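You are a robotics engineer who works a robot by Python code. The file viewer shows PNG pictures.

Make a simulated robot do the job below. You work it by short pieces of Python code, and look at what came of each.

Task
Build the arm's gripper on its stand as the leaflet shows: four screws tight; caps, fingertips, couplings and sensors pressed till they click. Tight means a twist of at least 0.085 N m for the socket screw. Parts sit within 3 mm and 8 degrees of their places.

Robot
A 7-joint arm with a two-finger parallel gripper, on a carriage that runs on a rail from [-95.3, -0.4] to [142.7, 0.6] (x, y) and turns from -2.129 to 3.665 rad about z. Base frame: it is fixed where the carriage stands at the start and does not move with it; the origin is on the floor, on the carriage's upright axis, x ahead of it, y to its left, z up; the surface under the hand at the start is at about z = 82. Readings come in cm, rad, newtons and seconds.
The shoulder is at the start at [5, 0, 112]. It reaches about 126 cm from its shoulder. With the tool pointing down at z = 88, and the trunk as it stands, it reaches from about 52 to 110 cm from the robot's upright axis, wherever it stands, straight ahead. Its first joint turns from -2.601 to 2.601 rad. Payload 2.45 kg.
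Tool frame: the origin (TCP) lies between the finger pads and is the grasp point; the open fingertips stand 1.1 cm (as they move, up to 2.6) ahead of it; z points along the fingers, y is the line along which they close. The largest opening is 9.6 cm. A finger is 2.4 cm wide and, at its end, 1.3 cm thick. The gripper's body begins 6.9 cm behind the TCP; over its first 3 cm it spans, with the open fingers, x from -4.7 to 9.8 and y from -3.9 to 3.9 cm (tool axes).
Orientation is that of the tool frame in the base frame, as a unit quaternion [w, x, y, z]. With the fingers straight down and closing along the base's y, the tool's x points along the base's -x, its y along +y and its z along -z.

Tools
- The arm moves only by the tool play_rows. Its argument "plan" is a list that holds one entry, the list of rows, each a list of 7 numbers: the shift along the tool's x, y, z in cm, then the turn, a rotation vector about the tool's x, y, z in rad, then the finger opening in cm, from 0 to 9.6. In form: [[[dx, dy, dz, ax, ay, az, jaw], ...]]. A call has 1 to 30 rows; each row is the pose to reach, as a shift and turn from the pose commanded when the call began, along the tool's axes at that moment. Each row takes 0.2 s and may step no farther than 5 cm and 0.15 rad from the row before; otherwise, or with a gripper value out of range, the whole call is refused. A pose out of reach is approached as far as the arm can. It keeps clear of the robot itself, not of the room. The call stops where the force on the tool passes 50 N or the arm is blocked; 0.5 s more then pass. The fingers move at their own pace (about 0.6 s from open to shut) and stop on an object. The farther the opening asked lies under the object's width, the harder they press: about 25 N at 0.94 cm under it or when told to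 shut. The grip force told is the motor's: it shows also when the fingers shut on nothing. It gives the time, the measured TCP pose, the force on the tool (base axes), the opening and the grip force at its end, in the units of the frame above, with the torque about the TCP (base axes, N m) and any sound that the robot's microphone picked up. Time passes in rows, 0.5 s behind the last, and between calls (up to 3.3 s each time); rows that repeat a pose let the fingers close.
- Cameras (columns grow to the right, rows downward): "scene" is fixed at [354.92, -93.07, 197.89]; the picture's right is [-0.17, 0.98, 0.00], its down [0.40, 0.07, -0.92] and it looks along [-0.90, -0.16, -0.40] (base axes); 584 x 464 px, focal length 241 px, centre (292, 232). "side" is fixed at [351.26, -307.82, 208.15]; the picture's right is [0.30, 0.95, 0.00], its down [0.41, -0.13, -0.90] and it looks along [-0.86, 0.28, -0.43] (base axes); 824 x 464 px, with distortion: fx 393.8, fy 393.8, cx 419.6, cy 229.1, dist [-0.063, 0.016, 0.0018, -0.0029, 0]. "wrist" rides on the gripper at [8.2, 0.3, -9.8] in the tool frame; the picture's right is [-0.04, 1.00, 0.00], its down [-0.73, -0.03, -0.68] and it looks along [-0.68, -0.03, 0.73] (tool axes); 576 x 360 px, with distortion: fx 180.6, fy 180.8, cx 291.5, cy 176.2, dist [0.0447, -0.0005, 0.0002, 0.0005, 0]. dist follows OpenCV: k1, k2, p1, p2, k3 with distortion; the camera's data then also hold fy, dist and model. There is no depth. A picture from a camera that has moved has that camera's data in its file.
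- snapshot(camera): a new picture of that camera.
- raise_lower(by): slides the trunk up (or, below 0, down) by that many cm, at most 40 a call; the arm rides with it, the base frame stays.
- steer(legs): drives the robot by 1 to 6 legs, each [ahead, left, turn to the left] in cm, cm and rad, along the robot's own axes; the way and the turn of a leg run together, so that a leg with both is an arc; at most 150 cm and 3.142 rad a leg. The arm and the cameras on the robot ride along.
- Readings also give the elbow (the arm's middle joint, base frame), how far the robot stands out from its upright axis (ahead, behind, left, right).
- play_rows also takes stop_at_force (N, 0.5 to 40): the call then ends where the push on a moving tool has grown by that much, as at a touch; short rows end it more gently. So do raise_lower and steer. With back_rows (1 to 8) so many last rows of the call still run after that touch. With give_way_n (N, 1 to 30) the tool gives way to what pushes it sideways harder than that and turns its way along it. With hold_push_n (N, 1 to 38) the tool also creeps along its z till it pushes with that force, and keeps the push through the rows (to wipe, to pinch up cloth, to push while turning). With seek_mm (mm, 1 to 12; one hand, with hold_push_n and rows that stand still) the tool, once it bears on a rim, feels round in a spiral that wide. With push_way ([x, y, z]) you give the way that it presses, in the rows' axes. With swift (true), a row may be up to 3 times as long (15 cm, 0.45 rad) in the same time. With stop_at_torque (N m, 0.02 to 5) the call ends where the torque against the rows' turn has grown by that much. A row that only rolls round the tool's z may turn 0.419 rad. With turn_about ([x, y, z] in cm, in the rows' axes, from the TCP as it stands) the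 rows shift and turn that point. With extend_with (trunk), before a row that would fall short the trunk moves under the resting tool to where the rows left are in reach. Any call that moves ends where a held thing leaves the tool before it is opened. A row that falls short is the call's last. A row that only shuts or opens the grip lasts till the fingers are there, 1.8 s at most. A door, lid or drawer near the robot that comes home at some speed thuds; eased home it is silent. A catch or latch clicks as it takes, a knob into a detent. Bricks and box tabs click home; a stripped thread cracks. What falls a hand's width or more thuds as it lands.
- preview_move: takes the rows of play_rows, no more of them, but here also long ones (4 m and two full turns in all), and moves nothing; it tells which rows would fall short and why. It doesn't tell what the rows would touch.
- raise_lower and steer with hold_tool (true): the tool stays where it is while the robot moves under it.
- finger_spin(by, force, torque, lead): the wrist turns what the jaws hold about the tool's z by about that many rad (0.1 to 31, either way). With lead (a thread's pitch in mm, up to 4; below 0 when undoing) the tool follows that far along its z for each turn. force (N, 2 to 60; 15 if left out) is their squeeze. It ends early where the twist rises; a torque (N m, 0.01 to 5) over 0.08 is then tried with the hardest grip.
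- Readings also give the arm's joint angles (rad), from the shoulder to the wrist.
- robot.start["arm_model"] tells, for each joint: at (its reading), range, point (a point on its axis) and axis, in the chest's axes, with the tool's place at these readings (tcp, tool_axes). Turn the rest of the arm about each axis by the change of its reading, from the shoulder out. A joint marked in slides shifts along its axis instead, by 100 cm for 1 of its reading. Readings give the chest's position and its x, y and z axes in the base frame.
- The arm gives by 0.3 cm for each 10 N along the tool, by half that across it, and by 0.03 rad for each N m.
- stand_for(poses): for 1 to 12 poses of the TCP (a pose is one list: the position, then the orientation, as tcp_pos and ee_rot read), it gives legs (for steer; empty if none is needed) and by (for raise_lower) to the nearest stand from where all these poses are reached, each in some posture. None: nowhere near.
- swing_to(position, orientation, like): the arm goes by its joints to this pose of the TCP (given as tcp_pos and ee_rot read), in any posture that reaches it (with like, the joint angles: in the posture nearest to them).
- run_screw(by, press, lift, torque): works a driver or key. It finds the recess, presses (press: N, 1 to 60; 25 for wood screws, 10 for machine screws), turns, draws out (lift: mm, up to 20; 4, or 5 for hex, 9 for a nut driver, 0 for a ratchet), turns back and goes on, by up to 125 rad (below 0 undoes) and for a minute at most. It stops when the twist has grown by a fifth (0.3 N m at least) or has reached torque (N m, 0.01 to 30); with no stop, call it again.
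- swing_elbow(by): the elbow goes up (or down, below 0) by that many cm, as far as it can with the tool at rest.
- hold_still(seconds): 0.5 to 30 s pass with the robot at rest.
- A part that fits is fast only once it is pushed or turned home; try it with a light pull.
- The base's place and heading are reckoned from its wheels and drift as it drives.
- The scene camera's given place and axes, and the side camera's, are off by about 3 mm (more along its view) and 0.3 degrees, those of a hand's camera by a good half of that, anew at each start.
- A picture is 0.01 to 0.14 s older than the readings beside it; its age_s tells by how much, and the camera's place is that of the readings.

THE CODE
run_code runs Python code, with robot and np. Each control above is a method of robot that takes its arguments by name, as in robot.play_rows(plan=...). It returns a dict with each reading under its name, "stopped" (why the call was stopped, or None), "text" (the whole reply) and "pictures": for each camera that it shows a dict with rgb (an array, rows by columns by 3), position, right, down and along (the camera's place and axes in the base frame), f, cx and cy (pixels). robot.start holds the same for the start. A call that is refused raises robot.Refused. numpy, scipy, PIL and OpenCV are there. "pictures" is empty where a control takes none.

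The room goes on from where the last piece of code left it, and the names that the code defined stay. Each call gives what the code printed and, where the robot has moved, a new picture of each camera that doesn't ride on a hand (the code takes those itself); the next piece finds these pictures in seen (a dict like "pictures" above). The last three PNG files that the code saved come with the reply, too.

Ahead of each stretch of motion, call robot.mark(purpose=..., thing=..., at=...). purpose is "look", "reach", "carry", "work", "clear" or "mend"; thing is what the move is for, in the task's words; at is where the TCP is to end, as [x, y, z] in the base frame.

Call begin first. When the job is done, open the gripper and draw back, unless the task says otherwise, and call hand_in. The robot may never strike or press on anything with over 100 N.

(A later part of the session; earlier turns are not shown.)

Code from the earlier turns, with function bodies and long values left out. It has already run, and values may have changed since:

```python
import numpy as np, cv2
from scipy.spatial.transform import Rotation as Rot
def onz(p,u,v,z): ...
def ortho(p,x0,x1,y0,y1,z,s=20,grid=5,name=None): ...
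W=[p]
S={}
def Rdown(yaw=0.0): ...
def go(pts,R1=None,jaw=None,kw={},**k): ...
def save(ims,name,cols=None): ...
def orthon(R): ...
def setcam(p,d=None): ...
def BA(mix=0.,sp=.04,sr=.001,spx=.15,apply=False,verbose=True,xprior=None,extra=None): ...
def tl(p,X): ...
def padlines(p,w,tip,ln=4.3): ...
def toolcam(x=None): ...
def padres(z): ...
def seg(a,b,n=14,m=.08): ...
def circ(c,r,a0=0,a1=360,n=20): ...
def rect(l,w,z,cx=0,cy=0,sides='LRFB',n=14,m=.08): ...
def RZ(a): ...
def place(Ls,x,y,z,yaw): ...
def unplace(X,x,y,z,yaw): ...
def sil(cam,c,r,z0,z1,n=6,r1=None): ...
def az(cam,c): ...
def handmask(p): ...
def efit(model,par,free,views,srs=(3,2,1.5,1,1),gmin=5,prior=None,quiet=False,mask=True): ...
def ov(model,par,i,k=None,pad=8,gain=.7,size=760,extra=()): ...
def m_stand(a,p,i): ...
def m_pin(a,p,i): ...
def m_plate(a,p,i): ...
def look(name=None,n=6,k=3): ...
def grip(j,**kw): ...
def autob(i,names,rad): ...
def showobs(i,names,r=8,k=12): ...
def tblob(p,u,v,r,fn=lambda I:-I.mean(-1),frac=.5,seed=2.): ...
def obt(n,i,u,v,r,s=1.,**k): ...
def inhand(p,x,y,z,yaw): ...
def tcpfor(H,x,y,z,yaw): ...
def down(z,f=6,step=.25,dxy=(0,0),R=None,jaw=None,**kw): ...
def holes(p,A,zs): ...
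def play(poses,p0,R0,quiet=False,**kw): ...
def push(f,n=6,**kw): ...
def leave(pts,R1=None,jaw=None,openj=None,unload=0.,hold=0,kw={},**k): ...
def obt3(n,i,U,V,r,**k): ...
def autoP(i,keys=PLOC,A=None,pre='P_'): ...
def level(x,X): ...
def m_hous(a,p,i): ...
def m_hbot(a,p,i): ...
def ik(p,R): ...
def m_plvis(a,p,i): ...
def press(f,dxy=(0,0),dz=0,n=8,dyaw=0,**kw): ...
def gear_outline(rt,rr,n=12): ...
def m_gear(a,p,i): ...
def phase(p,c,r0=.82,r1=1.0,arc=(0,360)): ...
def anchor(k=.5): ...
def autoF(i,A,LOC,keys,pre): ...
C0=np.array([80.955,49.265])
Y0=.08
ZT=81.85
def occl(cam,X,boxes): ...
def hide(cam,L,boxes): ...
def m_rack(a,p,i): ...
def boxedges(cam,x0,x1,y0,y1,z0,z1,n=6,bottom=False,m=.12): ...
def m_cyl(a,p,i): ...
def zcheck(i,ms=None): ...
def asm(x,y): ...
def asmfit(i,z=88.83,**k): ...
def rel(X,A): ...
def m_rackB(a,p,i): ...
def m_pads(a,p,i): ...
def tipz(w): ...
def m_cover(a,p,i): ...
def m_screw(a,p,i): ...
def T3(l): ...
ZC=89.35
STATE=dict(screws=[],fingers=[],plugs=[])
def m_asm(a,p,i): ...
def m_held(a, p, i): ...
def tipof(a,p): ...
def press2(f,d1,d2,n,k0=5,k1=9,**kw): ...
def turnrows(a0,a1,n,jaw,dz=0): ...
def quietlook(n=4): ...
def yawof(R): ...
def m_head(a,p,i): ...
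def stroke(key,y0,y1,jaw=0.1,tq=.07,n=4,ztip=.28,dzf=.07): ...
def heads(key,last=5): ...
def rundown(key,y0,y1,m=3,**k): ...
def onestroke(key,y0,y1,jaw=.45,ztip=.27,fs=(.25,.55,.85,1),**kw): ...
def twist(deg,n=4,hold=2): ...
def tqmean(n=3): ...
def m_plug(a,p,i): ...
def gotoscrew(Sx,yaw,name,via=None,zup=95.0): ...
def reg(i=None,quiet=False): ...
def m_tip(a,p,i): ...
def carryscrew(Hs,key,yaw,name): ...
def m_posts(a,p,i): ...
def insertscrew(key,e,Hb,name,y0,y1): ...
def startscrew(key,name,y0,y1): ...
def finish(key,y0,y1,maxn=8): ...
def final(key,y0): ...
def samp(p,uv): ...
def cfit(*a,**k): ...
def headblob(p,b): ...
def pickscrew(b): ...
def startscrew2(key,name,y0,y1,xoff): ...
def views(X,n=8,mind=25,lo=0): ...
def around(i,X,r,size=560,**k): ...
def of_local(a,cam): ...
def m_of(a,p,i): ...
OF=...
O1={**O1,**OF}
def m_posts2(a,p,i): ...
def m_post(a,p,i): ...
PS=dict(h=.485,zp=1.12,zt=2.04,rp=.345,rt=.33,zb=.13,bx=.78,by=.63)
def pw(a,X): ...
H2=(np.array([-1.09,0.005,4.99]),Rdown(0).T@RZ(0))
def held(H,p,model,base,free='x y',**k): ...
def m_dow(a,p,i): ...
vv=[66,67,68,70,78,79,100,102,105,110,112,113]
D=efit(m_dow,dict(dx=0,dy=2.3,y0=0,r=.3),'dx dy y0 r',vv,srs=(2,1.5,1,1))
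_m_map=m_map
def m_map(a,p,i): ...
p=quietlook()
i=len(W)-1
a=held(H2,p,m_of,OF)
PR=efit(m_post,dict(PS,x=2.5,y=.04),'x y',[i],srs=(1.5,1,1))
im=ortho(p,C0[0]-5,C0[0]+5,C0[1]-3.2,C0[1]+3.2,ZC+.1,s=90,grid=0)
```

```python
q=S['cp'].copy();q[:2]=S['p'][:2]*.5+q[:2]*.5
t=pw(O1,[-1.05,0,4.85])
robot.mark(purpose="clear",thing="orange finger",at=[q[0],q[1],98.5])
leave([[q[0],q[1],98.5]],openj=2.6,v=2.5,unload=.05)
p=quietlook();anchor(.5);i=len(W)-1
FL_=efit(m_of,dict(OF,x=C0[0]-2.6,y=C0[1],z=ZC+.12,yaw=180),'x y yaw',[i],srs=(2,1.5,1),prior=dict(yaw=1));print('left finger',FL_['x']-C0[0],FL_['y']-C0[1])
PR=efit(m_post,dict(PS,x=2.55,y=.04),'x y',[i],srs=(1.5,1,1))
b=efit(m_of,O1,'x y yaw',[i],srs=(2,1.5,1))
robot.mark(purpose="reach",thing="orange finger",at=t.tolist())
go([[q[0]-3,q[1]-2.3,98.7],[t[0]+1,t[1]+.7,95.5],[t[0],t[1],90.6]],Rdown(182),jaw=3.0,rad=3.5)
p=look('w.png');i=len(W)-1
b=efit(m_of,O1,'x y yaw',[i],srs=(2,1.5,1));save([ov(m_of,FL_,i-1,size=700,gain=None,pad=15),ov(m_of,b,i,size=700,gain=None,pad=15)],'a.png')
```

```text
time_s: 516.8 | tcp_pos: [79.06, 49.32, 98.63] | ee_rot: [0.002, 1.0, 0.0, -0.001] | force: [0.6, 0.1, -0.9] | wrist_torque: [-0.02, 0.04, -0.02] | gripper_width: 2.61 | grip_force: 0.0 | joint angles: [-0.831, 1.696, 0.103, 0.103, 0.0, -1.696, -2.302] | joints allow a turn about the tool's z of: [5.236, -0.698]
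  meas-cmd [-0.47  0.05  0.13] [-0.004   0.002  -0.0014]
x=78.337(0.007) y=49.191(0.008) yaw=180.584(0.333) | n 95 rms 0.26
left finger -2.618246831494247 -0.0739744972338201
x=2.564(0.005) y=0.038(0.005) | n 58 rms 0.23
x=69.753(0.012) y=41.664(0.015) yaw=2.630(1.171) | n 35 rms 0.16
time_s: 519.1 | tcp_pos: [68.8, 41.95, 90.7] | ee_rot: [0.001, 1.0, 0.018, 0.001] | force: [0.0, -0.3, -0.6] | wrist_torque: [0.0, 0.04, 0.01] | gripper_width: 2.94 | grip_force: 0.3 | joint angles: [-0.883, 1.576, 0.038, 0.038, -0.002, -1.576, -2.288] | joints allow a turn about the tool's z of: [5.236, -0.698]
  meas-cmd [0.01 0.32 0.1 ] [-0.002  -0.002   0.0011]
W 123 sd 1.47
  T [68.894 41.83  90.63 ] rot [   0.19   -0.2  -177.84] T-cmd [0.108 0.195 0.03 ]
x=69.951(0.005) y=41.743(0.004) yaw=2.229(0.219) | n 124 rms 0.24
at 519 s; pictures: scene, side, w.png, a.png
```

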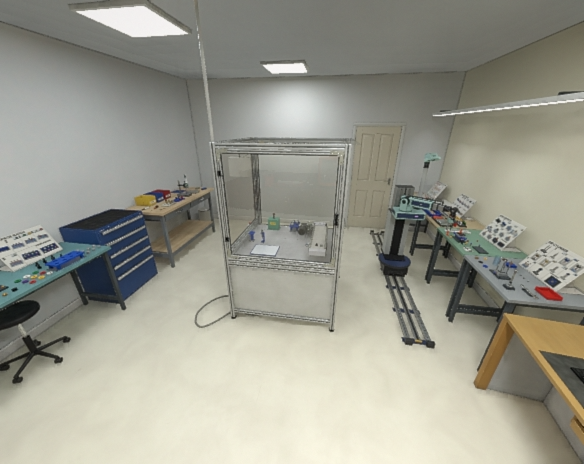

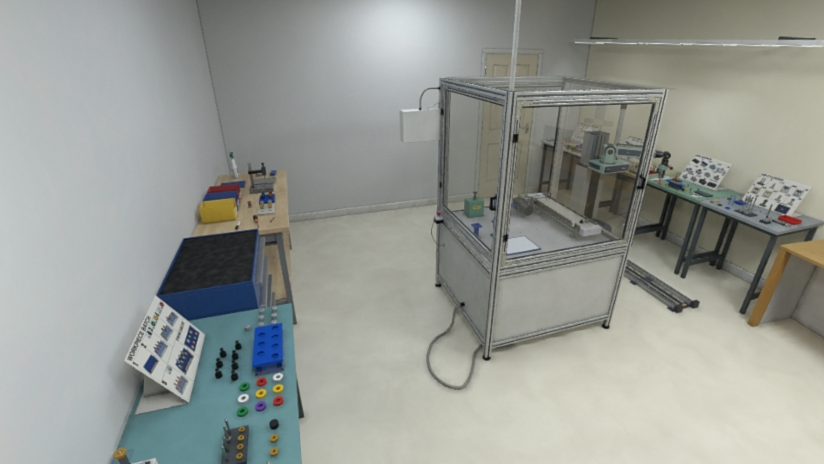

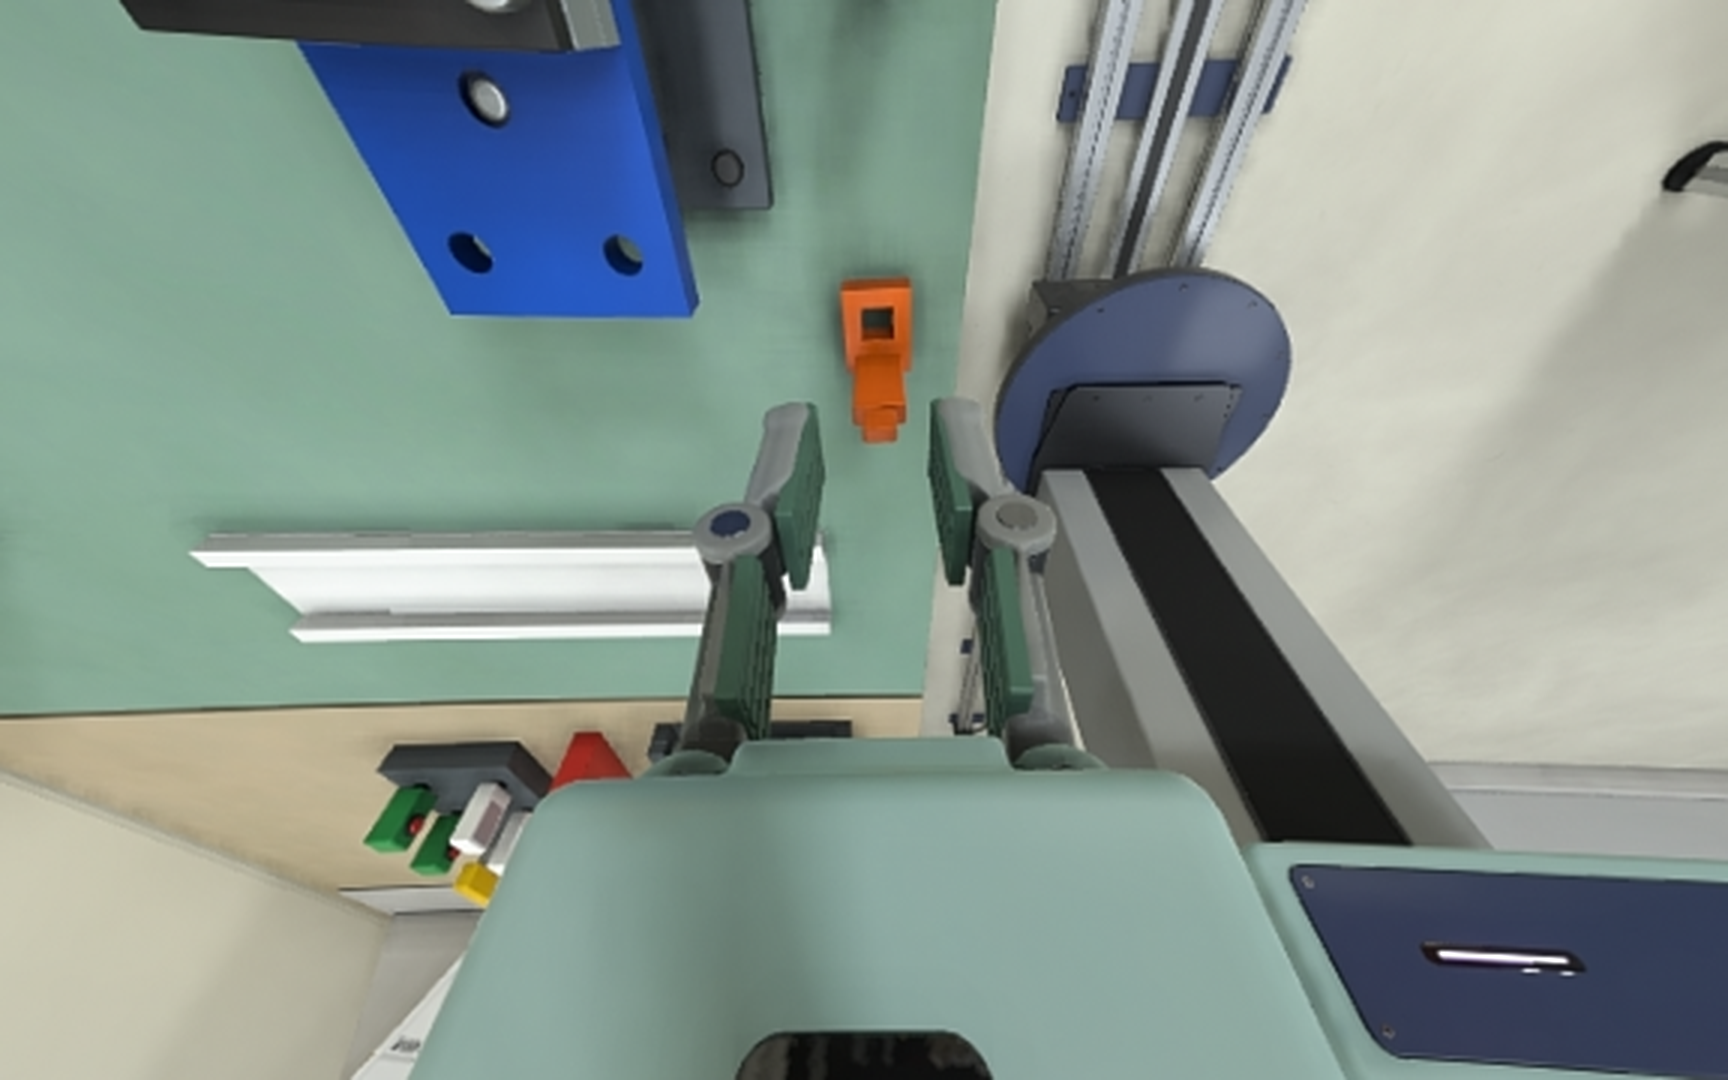

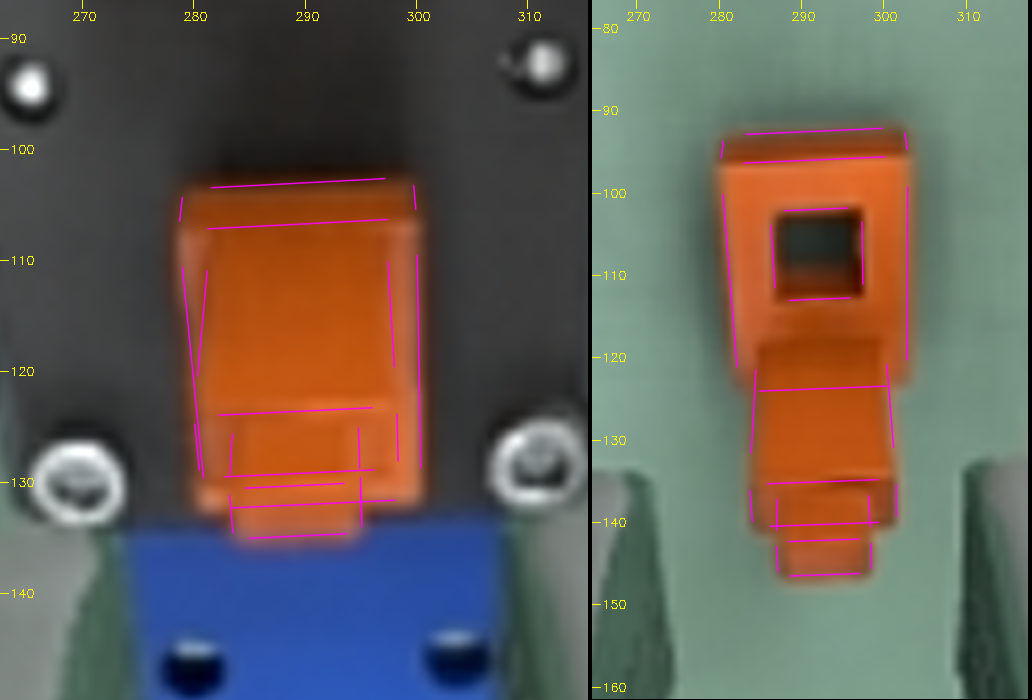

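```python
t=pw(b,[-1.05,0,4.9]);anchor(.5)
go([[t[0],t[1],88.5],t],Rdown(182.1),jaw=2.6,v=1.5,base='m')
p=look();i=len(W)-1
b2=efit(m_of,b,'x y yaw',[i],srs=(2,1.5,1),prior=dict(yaw=.3));H=inhand(p,b2['x'],b2['y'],b2['z'],b2['yaw']);print(H[0])
im=ov(m_of,b2,i,size=600,gain=None,pad=15)
if abs(H[0][1])<.25:
    grip(0.);p=look('w.png');i=len(W)-1
    b3=efit(m_of,b2,'x y yaw',[i],srs=(2,1.5,1),prior=dict(yaw=.5));H=inhand(p,b3['x'],b3['y'],b3['z'],b3['yaw']);print(H[0],np.degrees(Rot.from_matrix(H[1]).as_rotvec()))
    save([im,ov(m_of,b3,i,size=600,gain=None,pad=15)],'a.png')
```

```text
time_s: 520.3 | tcp_pos: [68.79, 41.69, 86.61] | ee_rot: [-0.003, 1.0, 0.018, 0.0] | force: [0.5, 0.0, 0.2] | wrist_torque: [0.01, -0.03, 0.01] | gripper_width: 2.64 | grip_force: 0.0 | joint angles: [-0.878, 1.501, 0.038, 0.038, 0.003, -1.496, -2.293] | joints allow a turn about the tool's z of: [5.236, -0.698]
  meas-cmd [-0.05  0.08 -0.12] [ 0.0049 -0.001   0.0007]
W 124 sd 1.23
  T [68.882 41.63  86.617] rot [   0.1     0.6  -177.92] T-cmd [ 0.039  0.021 -0.118]
x=69.779(0.005) y=41.633(0.003) yaw=2.454(0.152) | n 126 rms 0.24
[0.89022692 0.061917   4.76776027]
time_s: 521.0 | tcp_pos: [68.79, 41.68, 86.61] | ee_rot: [-0.004, 1.0, 0.02, 0.0] | force: [-0.1, -0.1, -0.6] | mean force: [-0.18, 0.15, 0.28] | wrist_torque: [-0.02, 0.03, 0.01] | gripper_width: 1.59 | grip_force: 25.1 | joint angles: [-0.878, 1.501, 0.038, 0.038, 0.003, -1.496, -2.293] | joints allow a turn about the tool's z of: [5.236, -0.698]
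  meas-cmd [-0.05  0.07 -0.12] [ 0.0069 -0.001   0.0047]
W 125 sd 1.34
  T [68.882 41.622 86.613] rot [   0.09    0.71 -177.81] T-cmd [ 0.039  0.013 -0.122]
x=69.764(0.005) y=41.672(0.004) yaw=3.749(0.202) | n 94 rms 0.29
[0.87776538 0.02155939 4.76358082] [179.52898059  -2.44407001   0.11337086]
at 521 s; pictures: scene, side, w.png, a.png
```

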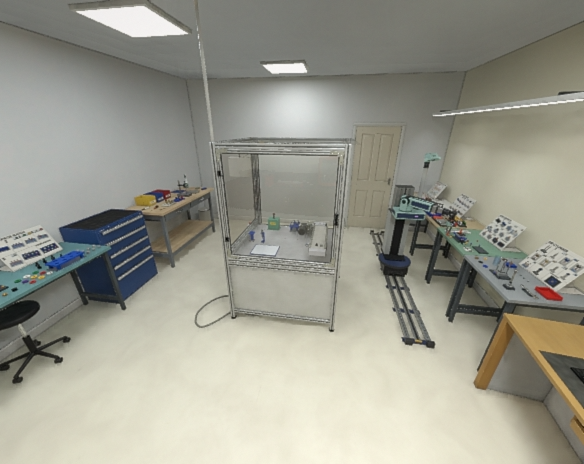

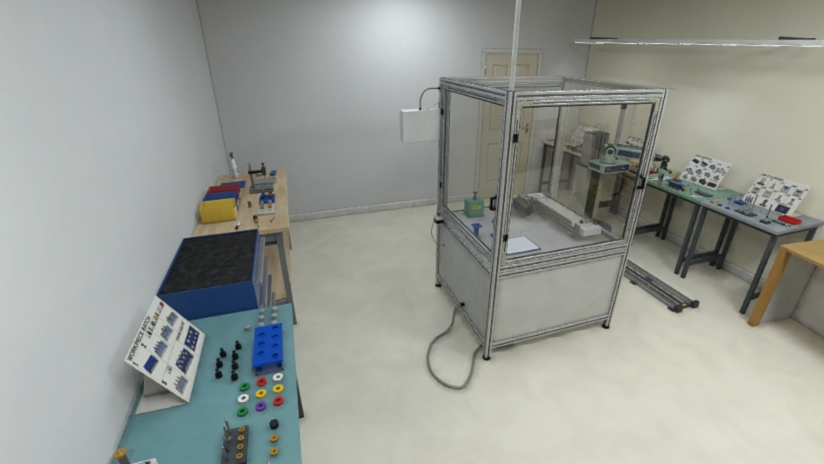

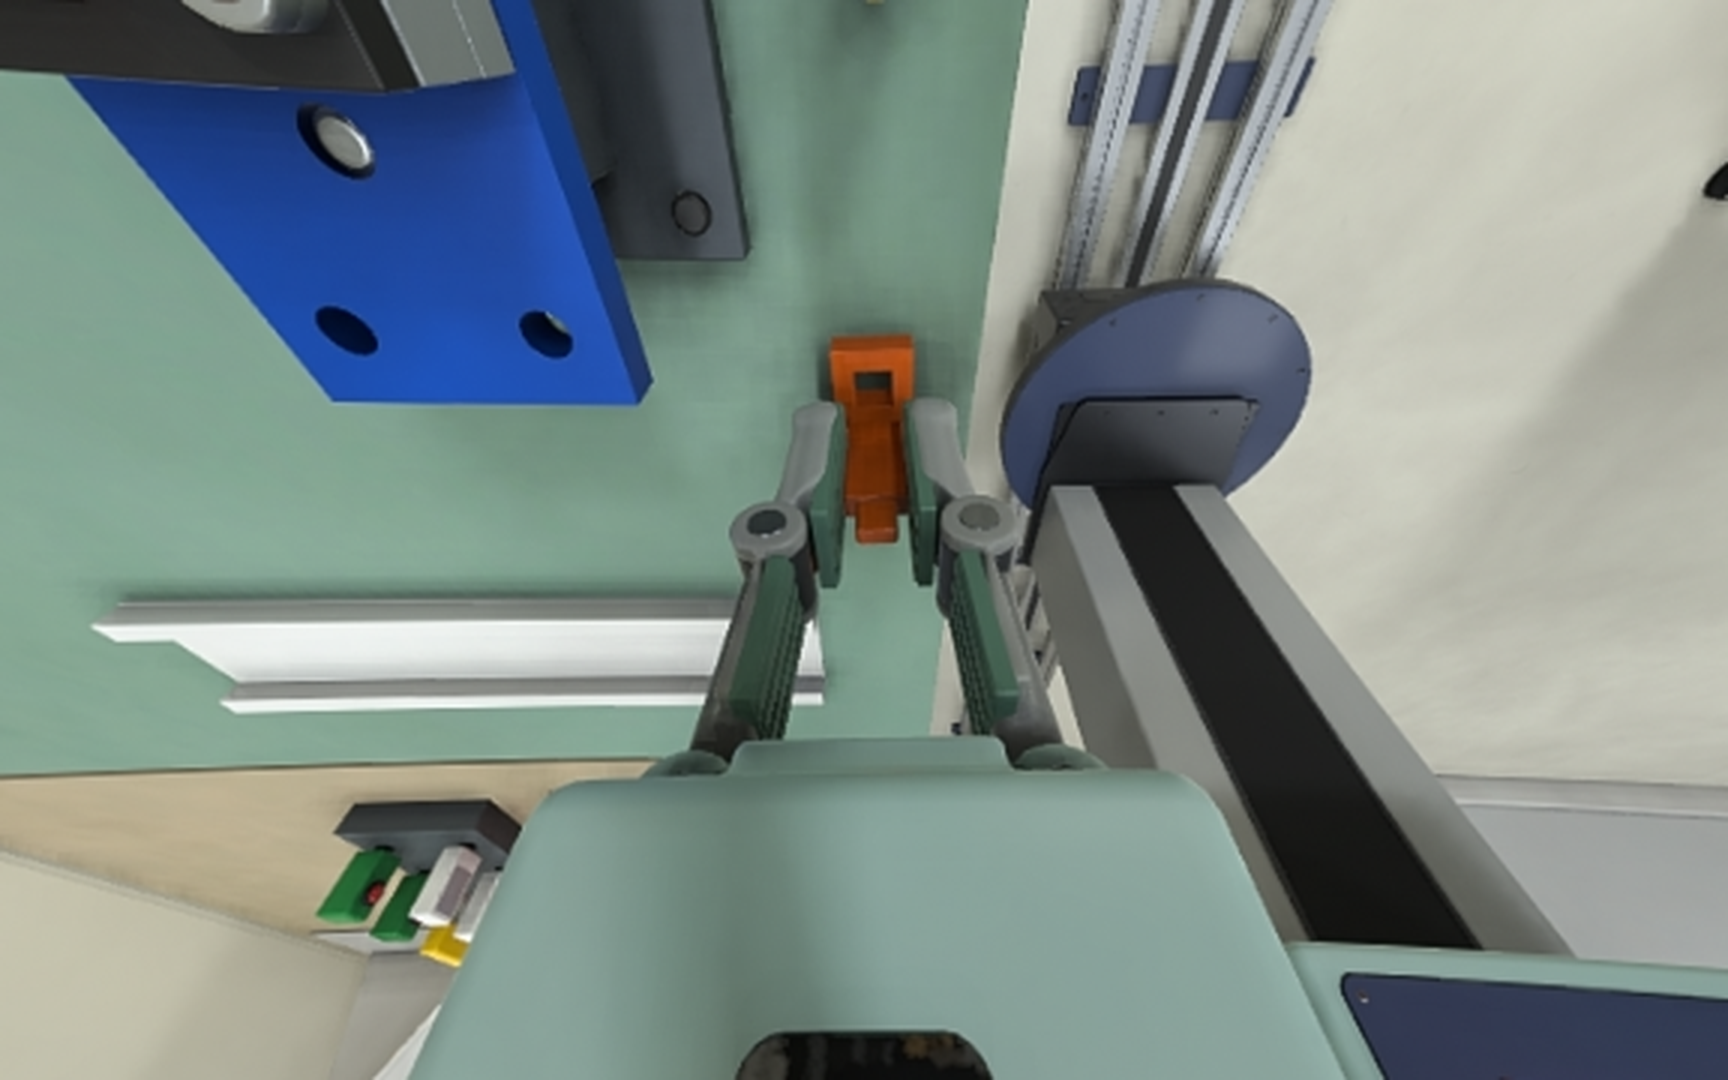

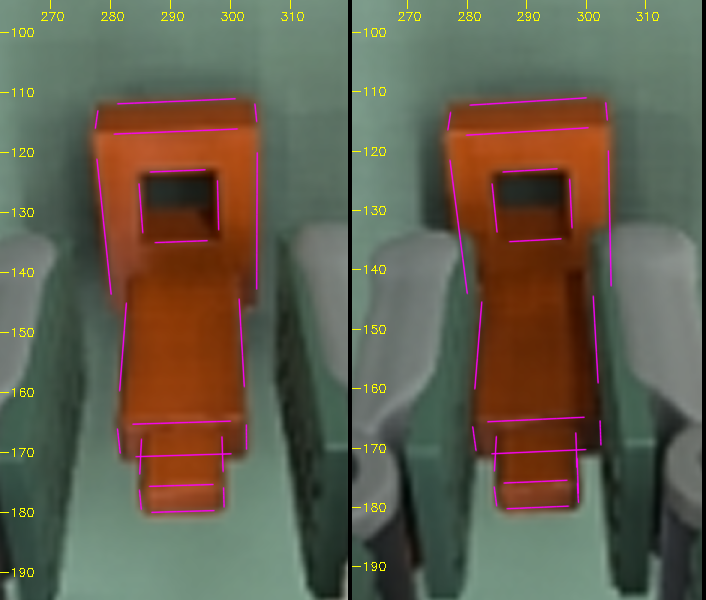

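```python
H1=(np.array([.883,.02,4.765]),W[-1]['TR'].T@RZ(2.6))
c=asm(2.56,.04);t,R=tcpfor(H1,c[0],c[1],ZC+2.6,Y0);print(t,yawof(R))
robot.mark(purpose="carry",thing="orange finger",at=[t[0],t[1],ZC+.12+4.77])
anchor(.4);q=S['cp']
go([[q[0],q[1],91],[81.5,43.2,97.3],[t[0]+.1,t[1]-1.5,97.5],t],R,rs=(.1,.8),rad=4,w=.148,v=3)
p=look('w.png');i=len(W)-1;reg()
a=held(H1,p,m_of,OF);print({k:round(a[k],3) for k in('x','y','z','yaw')});a2=efit(m_of,a,'x y yaw',[i],srs=(1.5,1,1),prior=dict(yaw=.5))
PR=efit(m_post,dict(PS,x=2.56,y=.04),'x y',[i],srs=(1.5,1,1));print(asm(PR['x'],PR['y']))
efit(m_dow,D,'dx y0',[i],srs=(2,1.5,1,1))
save([ov(m_of,a2,i,size=900,gain=.7,pad=20,extra=m_post(PR,p,i))],'a.png')
```

```text
[82.62635121 49.29585042 96.71398563] 179.66906396416184
time_s: 523.6 | tcp_pos: [82.65, 49.32, 96.82] | ee_rot: [-0.004, 1.0, -0.004, -0.001] | force: [-0.4, -0.7, -0.4] | wrist_torque: [-0.01, 0.0, 0.02] | gripper_width: 1.59 | grip_force: 25.2 | joint angles: [-0.791, 1.663, 0.113, 0.113, 0.009, -1.66, -2.335] | joints allow a turn about the tool's z of: [5.236, -0.524]
  meas-cmd [0.02 0.02 0.11] [ 0.0001  0.0032 -0.0022]
W 126 sd 2.61
  T [82.682 49.289 96.763] rot [  0.22  -0.75 179.54] T-cmd [ 0.056 -0.007  0.049]
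x=80.951(0.006) y=49.375(0.008) z=89.397(0.026) yaw=0.083(0.053) | n 61 rms 0.21
{'x': np.float64(83.557), 'y': np.float64(49.192), 'z': np.float64(91.949), 'yaw': np.float64(-0.043)}
x=83.542(0.005) y=49.184(0.004) yaw=0.863(0.224) | n 84 rms 0.30
x=2.641(0.006) y=0.050(0.007) | n 47 rms 0.24
[83.59627705 49.31906917]
dx=0.020(3.333) y0=0.002(3.333) | n 0 rms 0.00
at 524 s; pictures: scene, side, w.png, a.png
```

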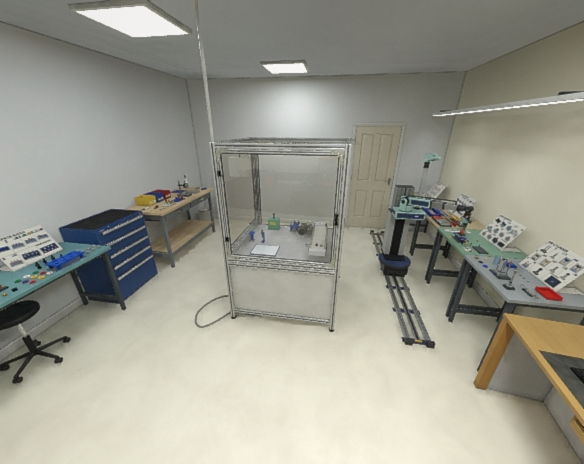

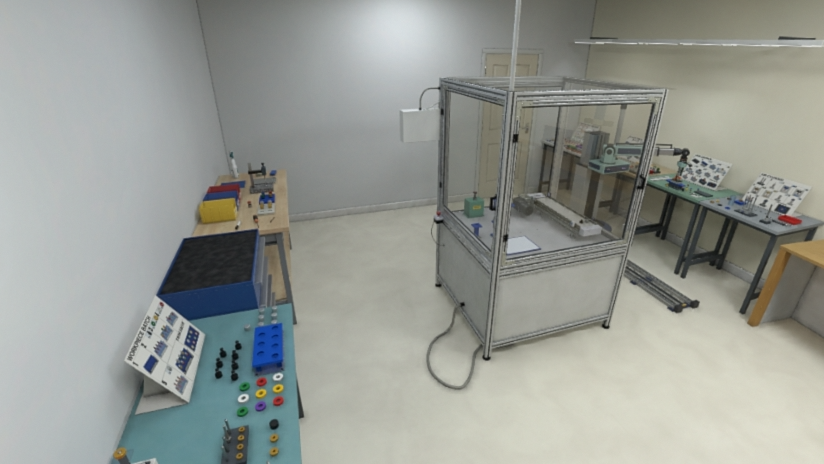

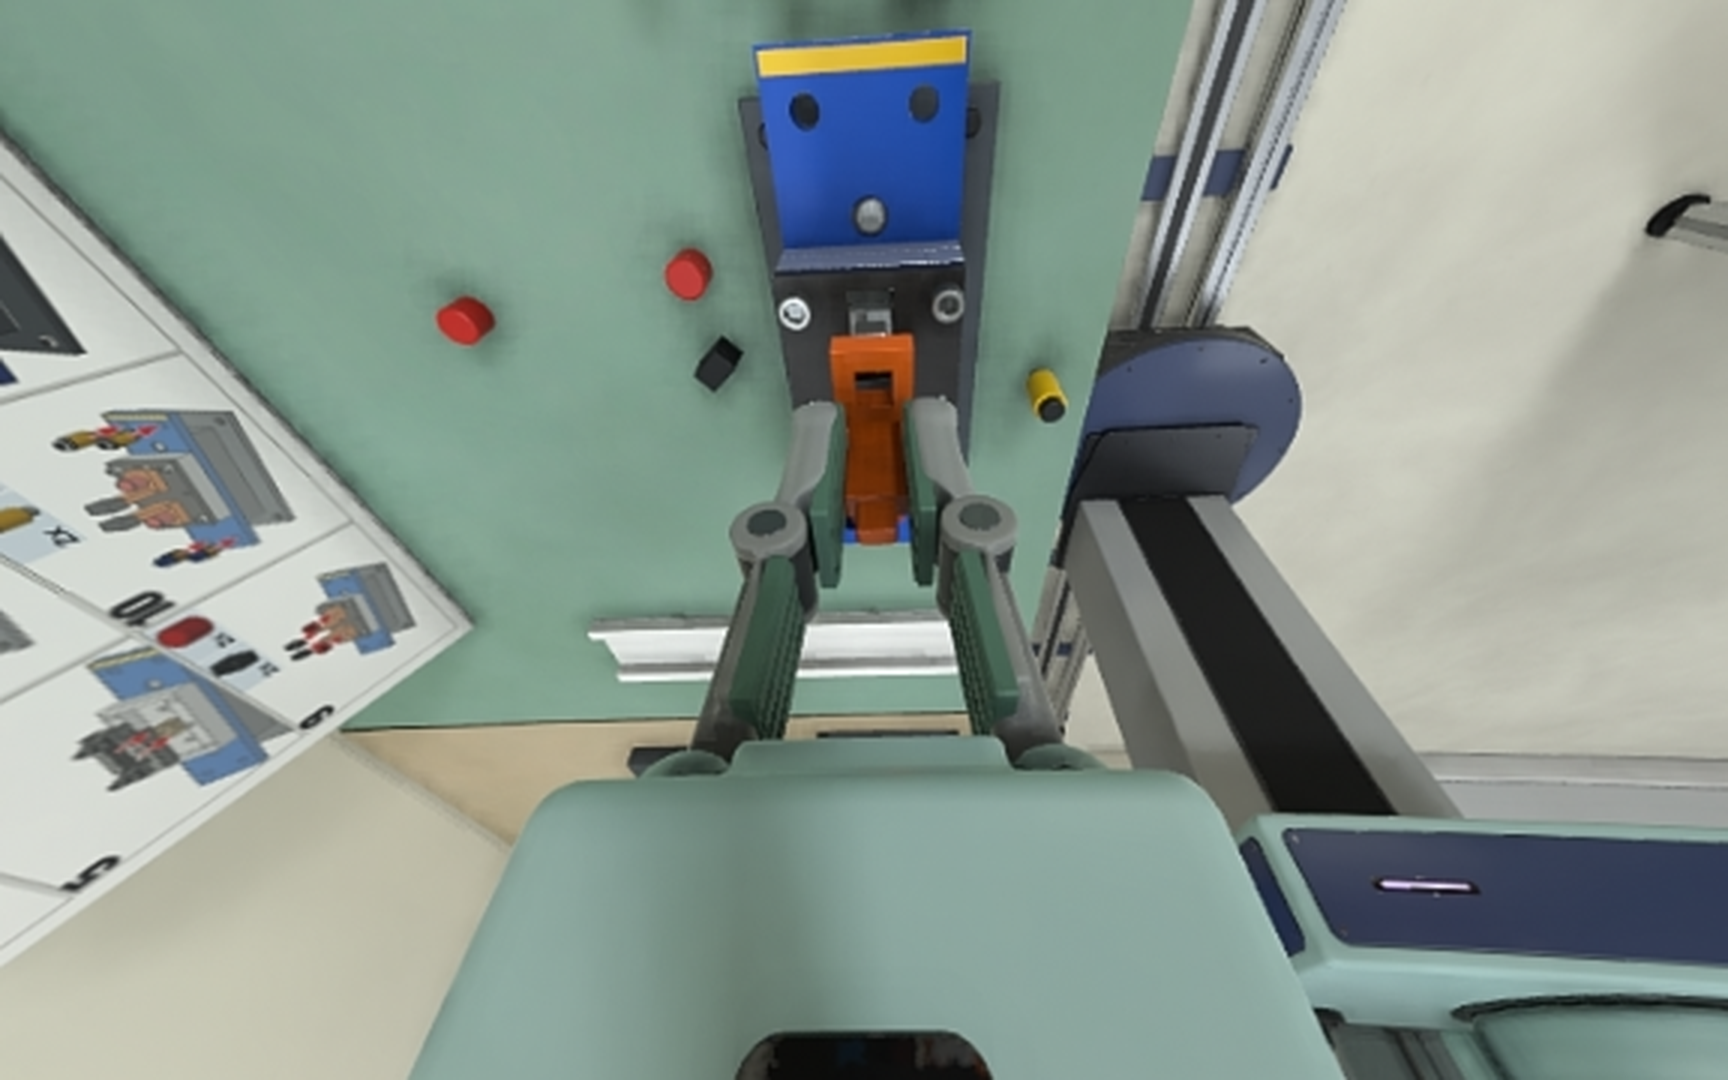

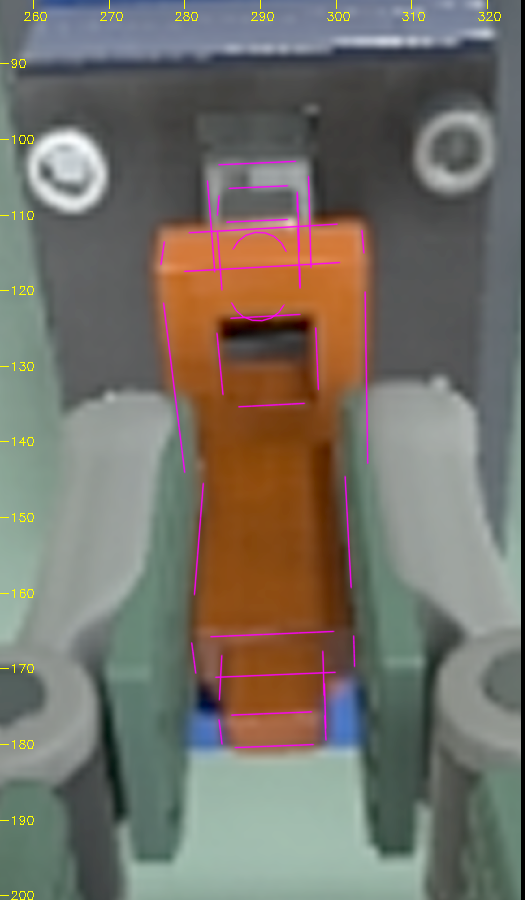

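```python
c=np.array([83.58,49.315]);r=press(5,(.03,.125),n=17)
p=quietlook();i=len(W)-1;a=held(H1,p,m_of,OF);print('hole bottom - post',round(a['x']-c[0],3),round(a['y']-c[1],3),'z-ZC',round(a['z']-ZC,3),'x',a['x']-C0[0])
a2=efit(m_of,a,'x y yaw',[i],srs=(1.5,1,1),prior=dict(yaw=.5))
save([ov(m_of,a,i,size=800,gain=.7,pad=25)],'a.png')
```

```text
time_s: 527.2 | tcp_pos: [82.68, 49.51, 94.42] | ee_rot: [-0.002, 1.0, -0.004, 0.0] | force: [0.8, -3.4, 0.8] | mean force: [-0.09, -0.77, 0.1] | wrist_torque: [-0.15, -0.02, -0.03] | gripper_width: 1.59 | grip_force: 24.7 | joint angles: [-0.792, 1.63, 0.113, 0.113, 0.005, -1.628, -2.332] | joints allow a turn about the tool's z of: [5.236, -0.524]
  meas-cmd [0.02 0.09 0.15] [-0.0039  0.0012 -0.0022]
hole bottom - post -0.038 0.013 z-ZC 0.283 x 2.586936284923482
x=83.529(0.005) y=49.332(0.004) yaw=-0.001(0.208) | n 85 rms 0.27
at 527 s; pictures: scene, side, a.png
```

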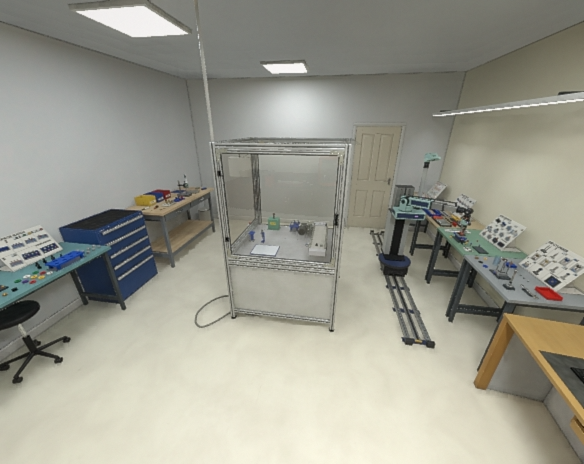

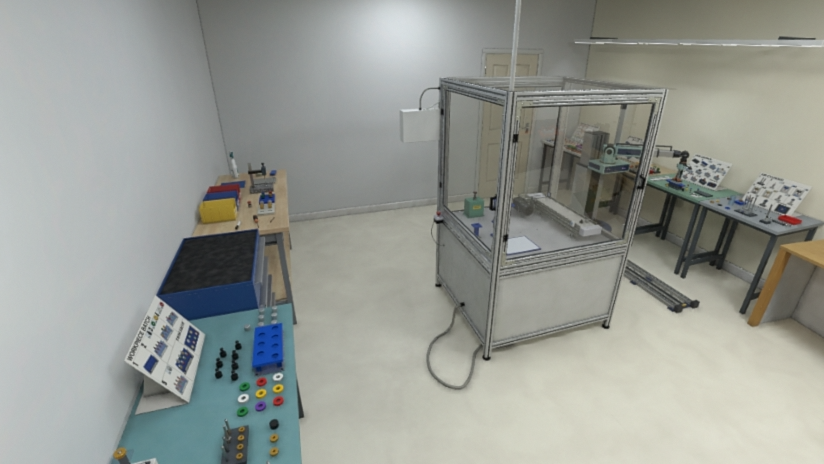

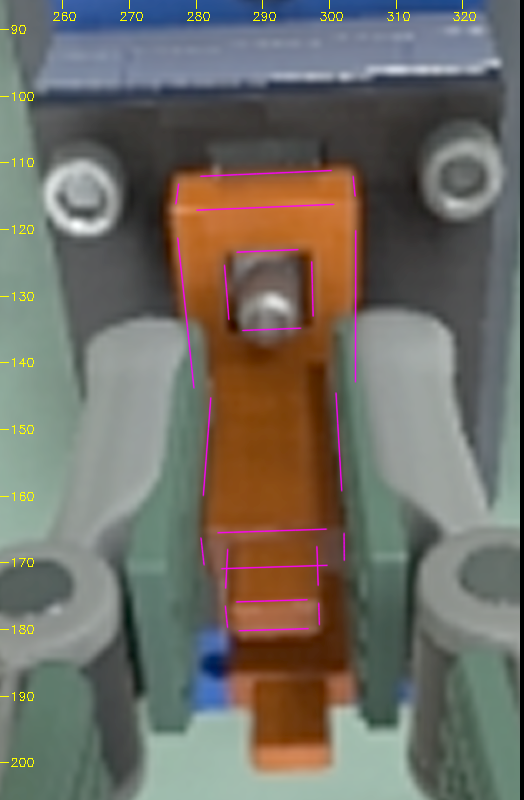

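```python
r=press(5,(-.12,-.06),n=5)
STATE['fingers'].append(1)
p=quietlook();i=len(W)-1;a=held(H1,p,m_of,OF);print('finger at',rel([a['x'],a['y'],a['z']],dict(x=C0[0],y=C0[1],z=ZC,yaw=Y0)))
a2=efit(m_of,a,'x y yaw',[i],srs=(1.5,1,1),prior=dict(yaw=.5))
save([ov(m_of,a,i,size=800,gain=.7,pad=25)],'a.png')
```

```text
time_s: 528.4 | tcp_pos: [82.65, 49.44, 94.18] | ee_rot: [-0.006, 1.0, -0.005, 0.001] | force: [1.9, -0.6, 5.2] | mean force: [1.61, -0.97, 3.14] | wrist_torque: [-0.07, -0.1, 0.02] | gripper_width: 1.59 | grip_force: 25.0 | joint angles: [-0.792, 1.628, 0.112, 0.112, 0.005, -1.62, -2.332] | joints allow a turn about the tool's z of: [5.236, -0.524]
  meas-cmd [0.11 0.08 0.15] [ 0.0041 -0.0008 -0.0042]
finger at [2.541 0.042 0.119]
x=83.497(0.005) y=49.289(0.005) yaw=0.434(0.202) | n 76 rms 0.28
at 528 s; pictures: scene, side, a.png
```

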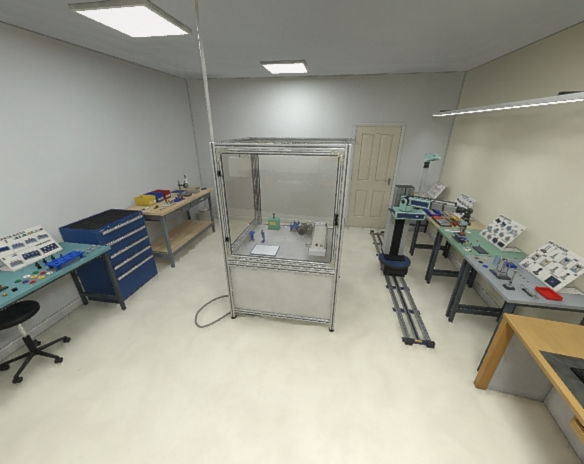

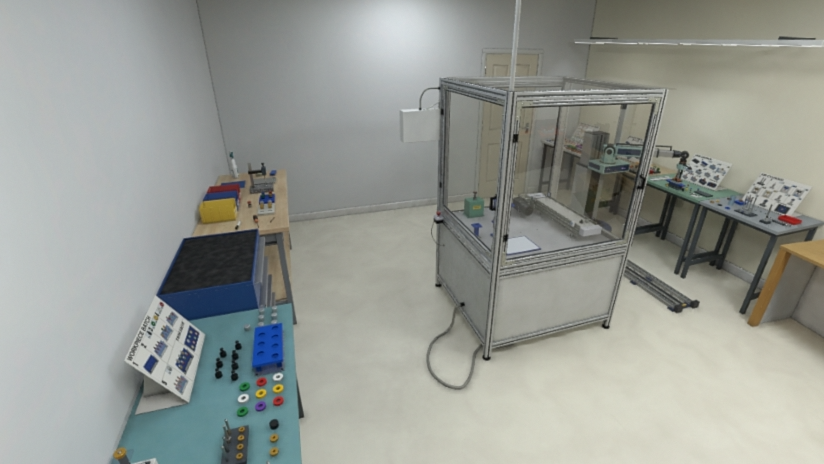

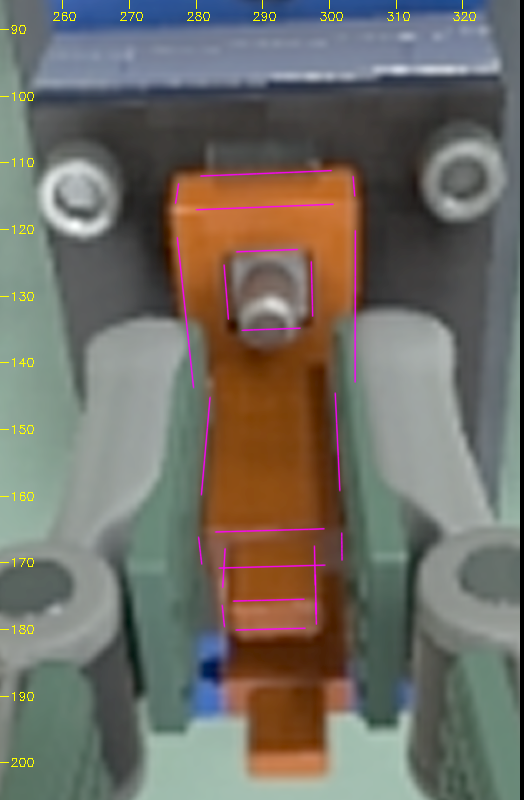

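```python
v1=views([79.5,56.8,82.7],mind=14);v2=views([92.3,47,82.7],mind=14);print(v1);print(v2)
save([around(t[0],[79.5,56.8,82.7],2.6,size=460,gain=.5) for t in v1],'a.png',4)
save([around(t[0],[92.3,47,82.7],2.6,size=460,gain=.5) for t in v2],'b.png',4)
```

```text
[(24, np.float64(18.2), 118, 49), (11, np.float64(18.2), -134, 57), (68, np.float64(21.5), -106, 65), (106, np.float64(21.9), -62, 62), (29, np.float64(22.6), 83, 37), (115, np.float64(24.0), -148, 36), (5, np.float64(24.6), -156, 71), (128, np.float64(25.5), -35, 57)]
[(65, np.float64(15.1), -180, 77), (86, np.float64(19.7), -99, 78), (78, np.float64(21.6), -159, 64), (68, np.float64(24.9), 176, 52), (53, np.float64(25.0), -148, 51), (11, np.float64(25.0), 172, 38), (39, np.float64(31.5), -166, 32), (1, np.float64(46.7), 156, 44)]
at 528 s; pictures: a.png, b.png
```

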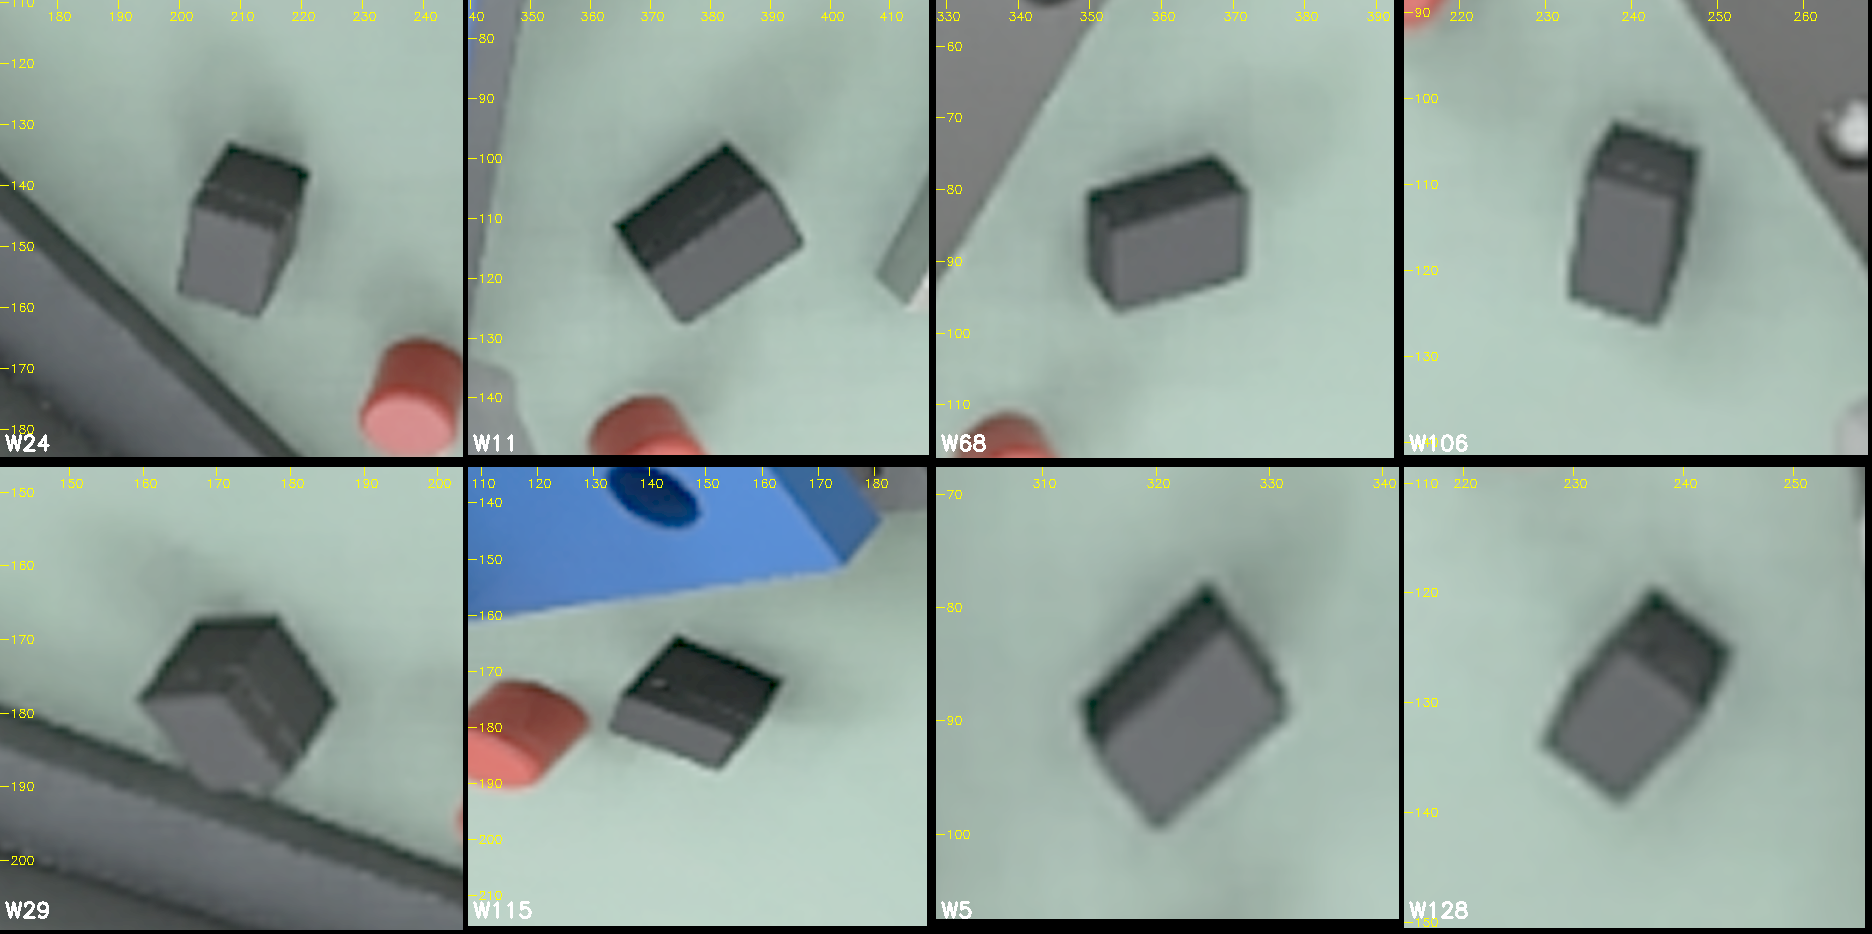

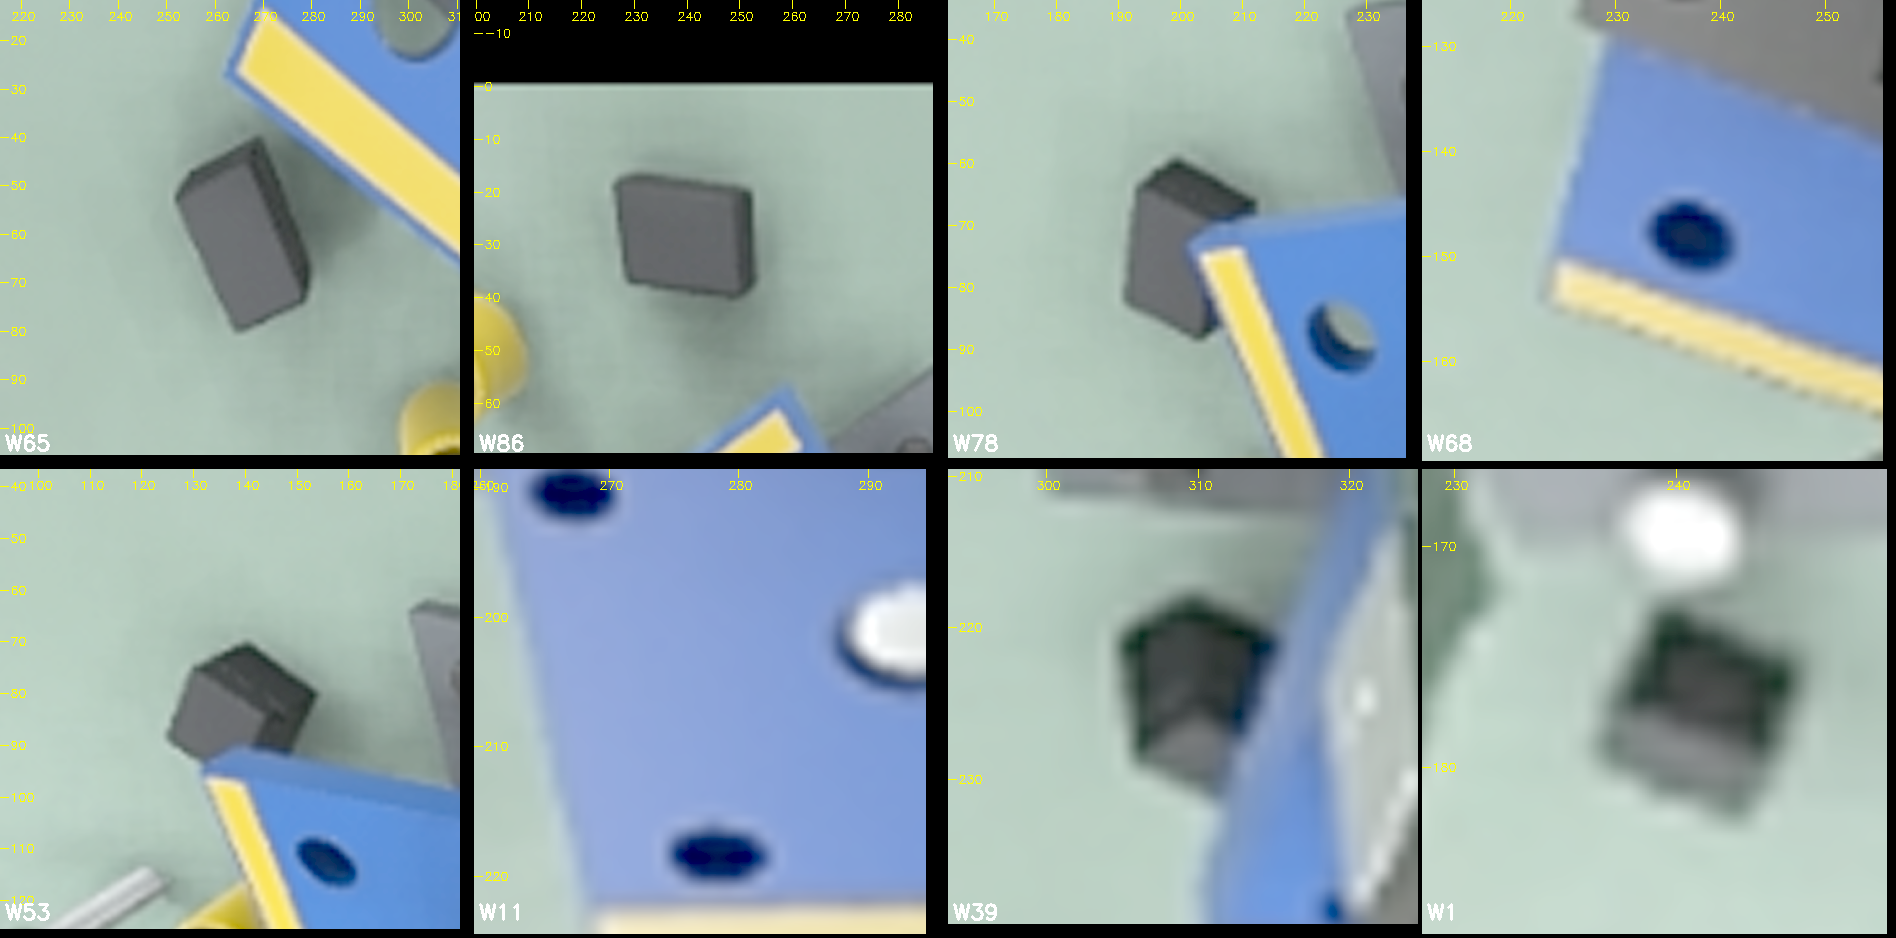

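```python
def m_bt(a,p,i):
    P=(a['x'],a['y'],a['z'],a['yaw']);cam=unplace(p['position'],*P)
    B=(-a['t']/2,a['t']/2,-a['l']/2,a['l']/2,0,a['h'])
    return place(boxedges(cam,*B,n=8,bottom=True),*P)
for i,pts in ((24,[(202.5,143),(216.5,147),(212.5,161.5),(199.5,157)]),(11,[(370,119),(389.5,104),(396,114),(376,127.5)]),(65,[(252,52),(266,42),(277.5,73),(265,80)]),(86,[(226,18),(249,20.5),(250,40),(228.5,37)])):
    print(i,[onz(W[i],u,v,ZT+1.7)[:2].round(2) for u,v in pts])
B1=dict(x=79.5,y=56.8,z=ZT,yaw=40,t=1.2,l=2.0,h=1.7)
```

```text
24 [array([78.61, 57.26]), array([79.38, 58.04]), array([80.48, 56.67]), array([79.62, 55.99])]
11 [array([79.68, 55.88]), array([78.52, 57.05]), array([79.36, 57.84]), array([80.48, 56.59])]
65 [array([92.19, 46.21]), array([91.26, 46.71]), array([92.31, 48.13]), array([93.15, 47.62])]
86 [array([93.25, 47.65]), array([92.31, 46.22]), array([91.38, 46.89]), array([92.34, 48.27])]
at 528 s; pictures: none, as the robot has not moved
```

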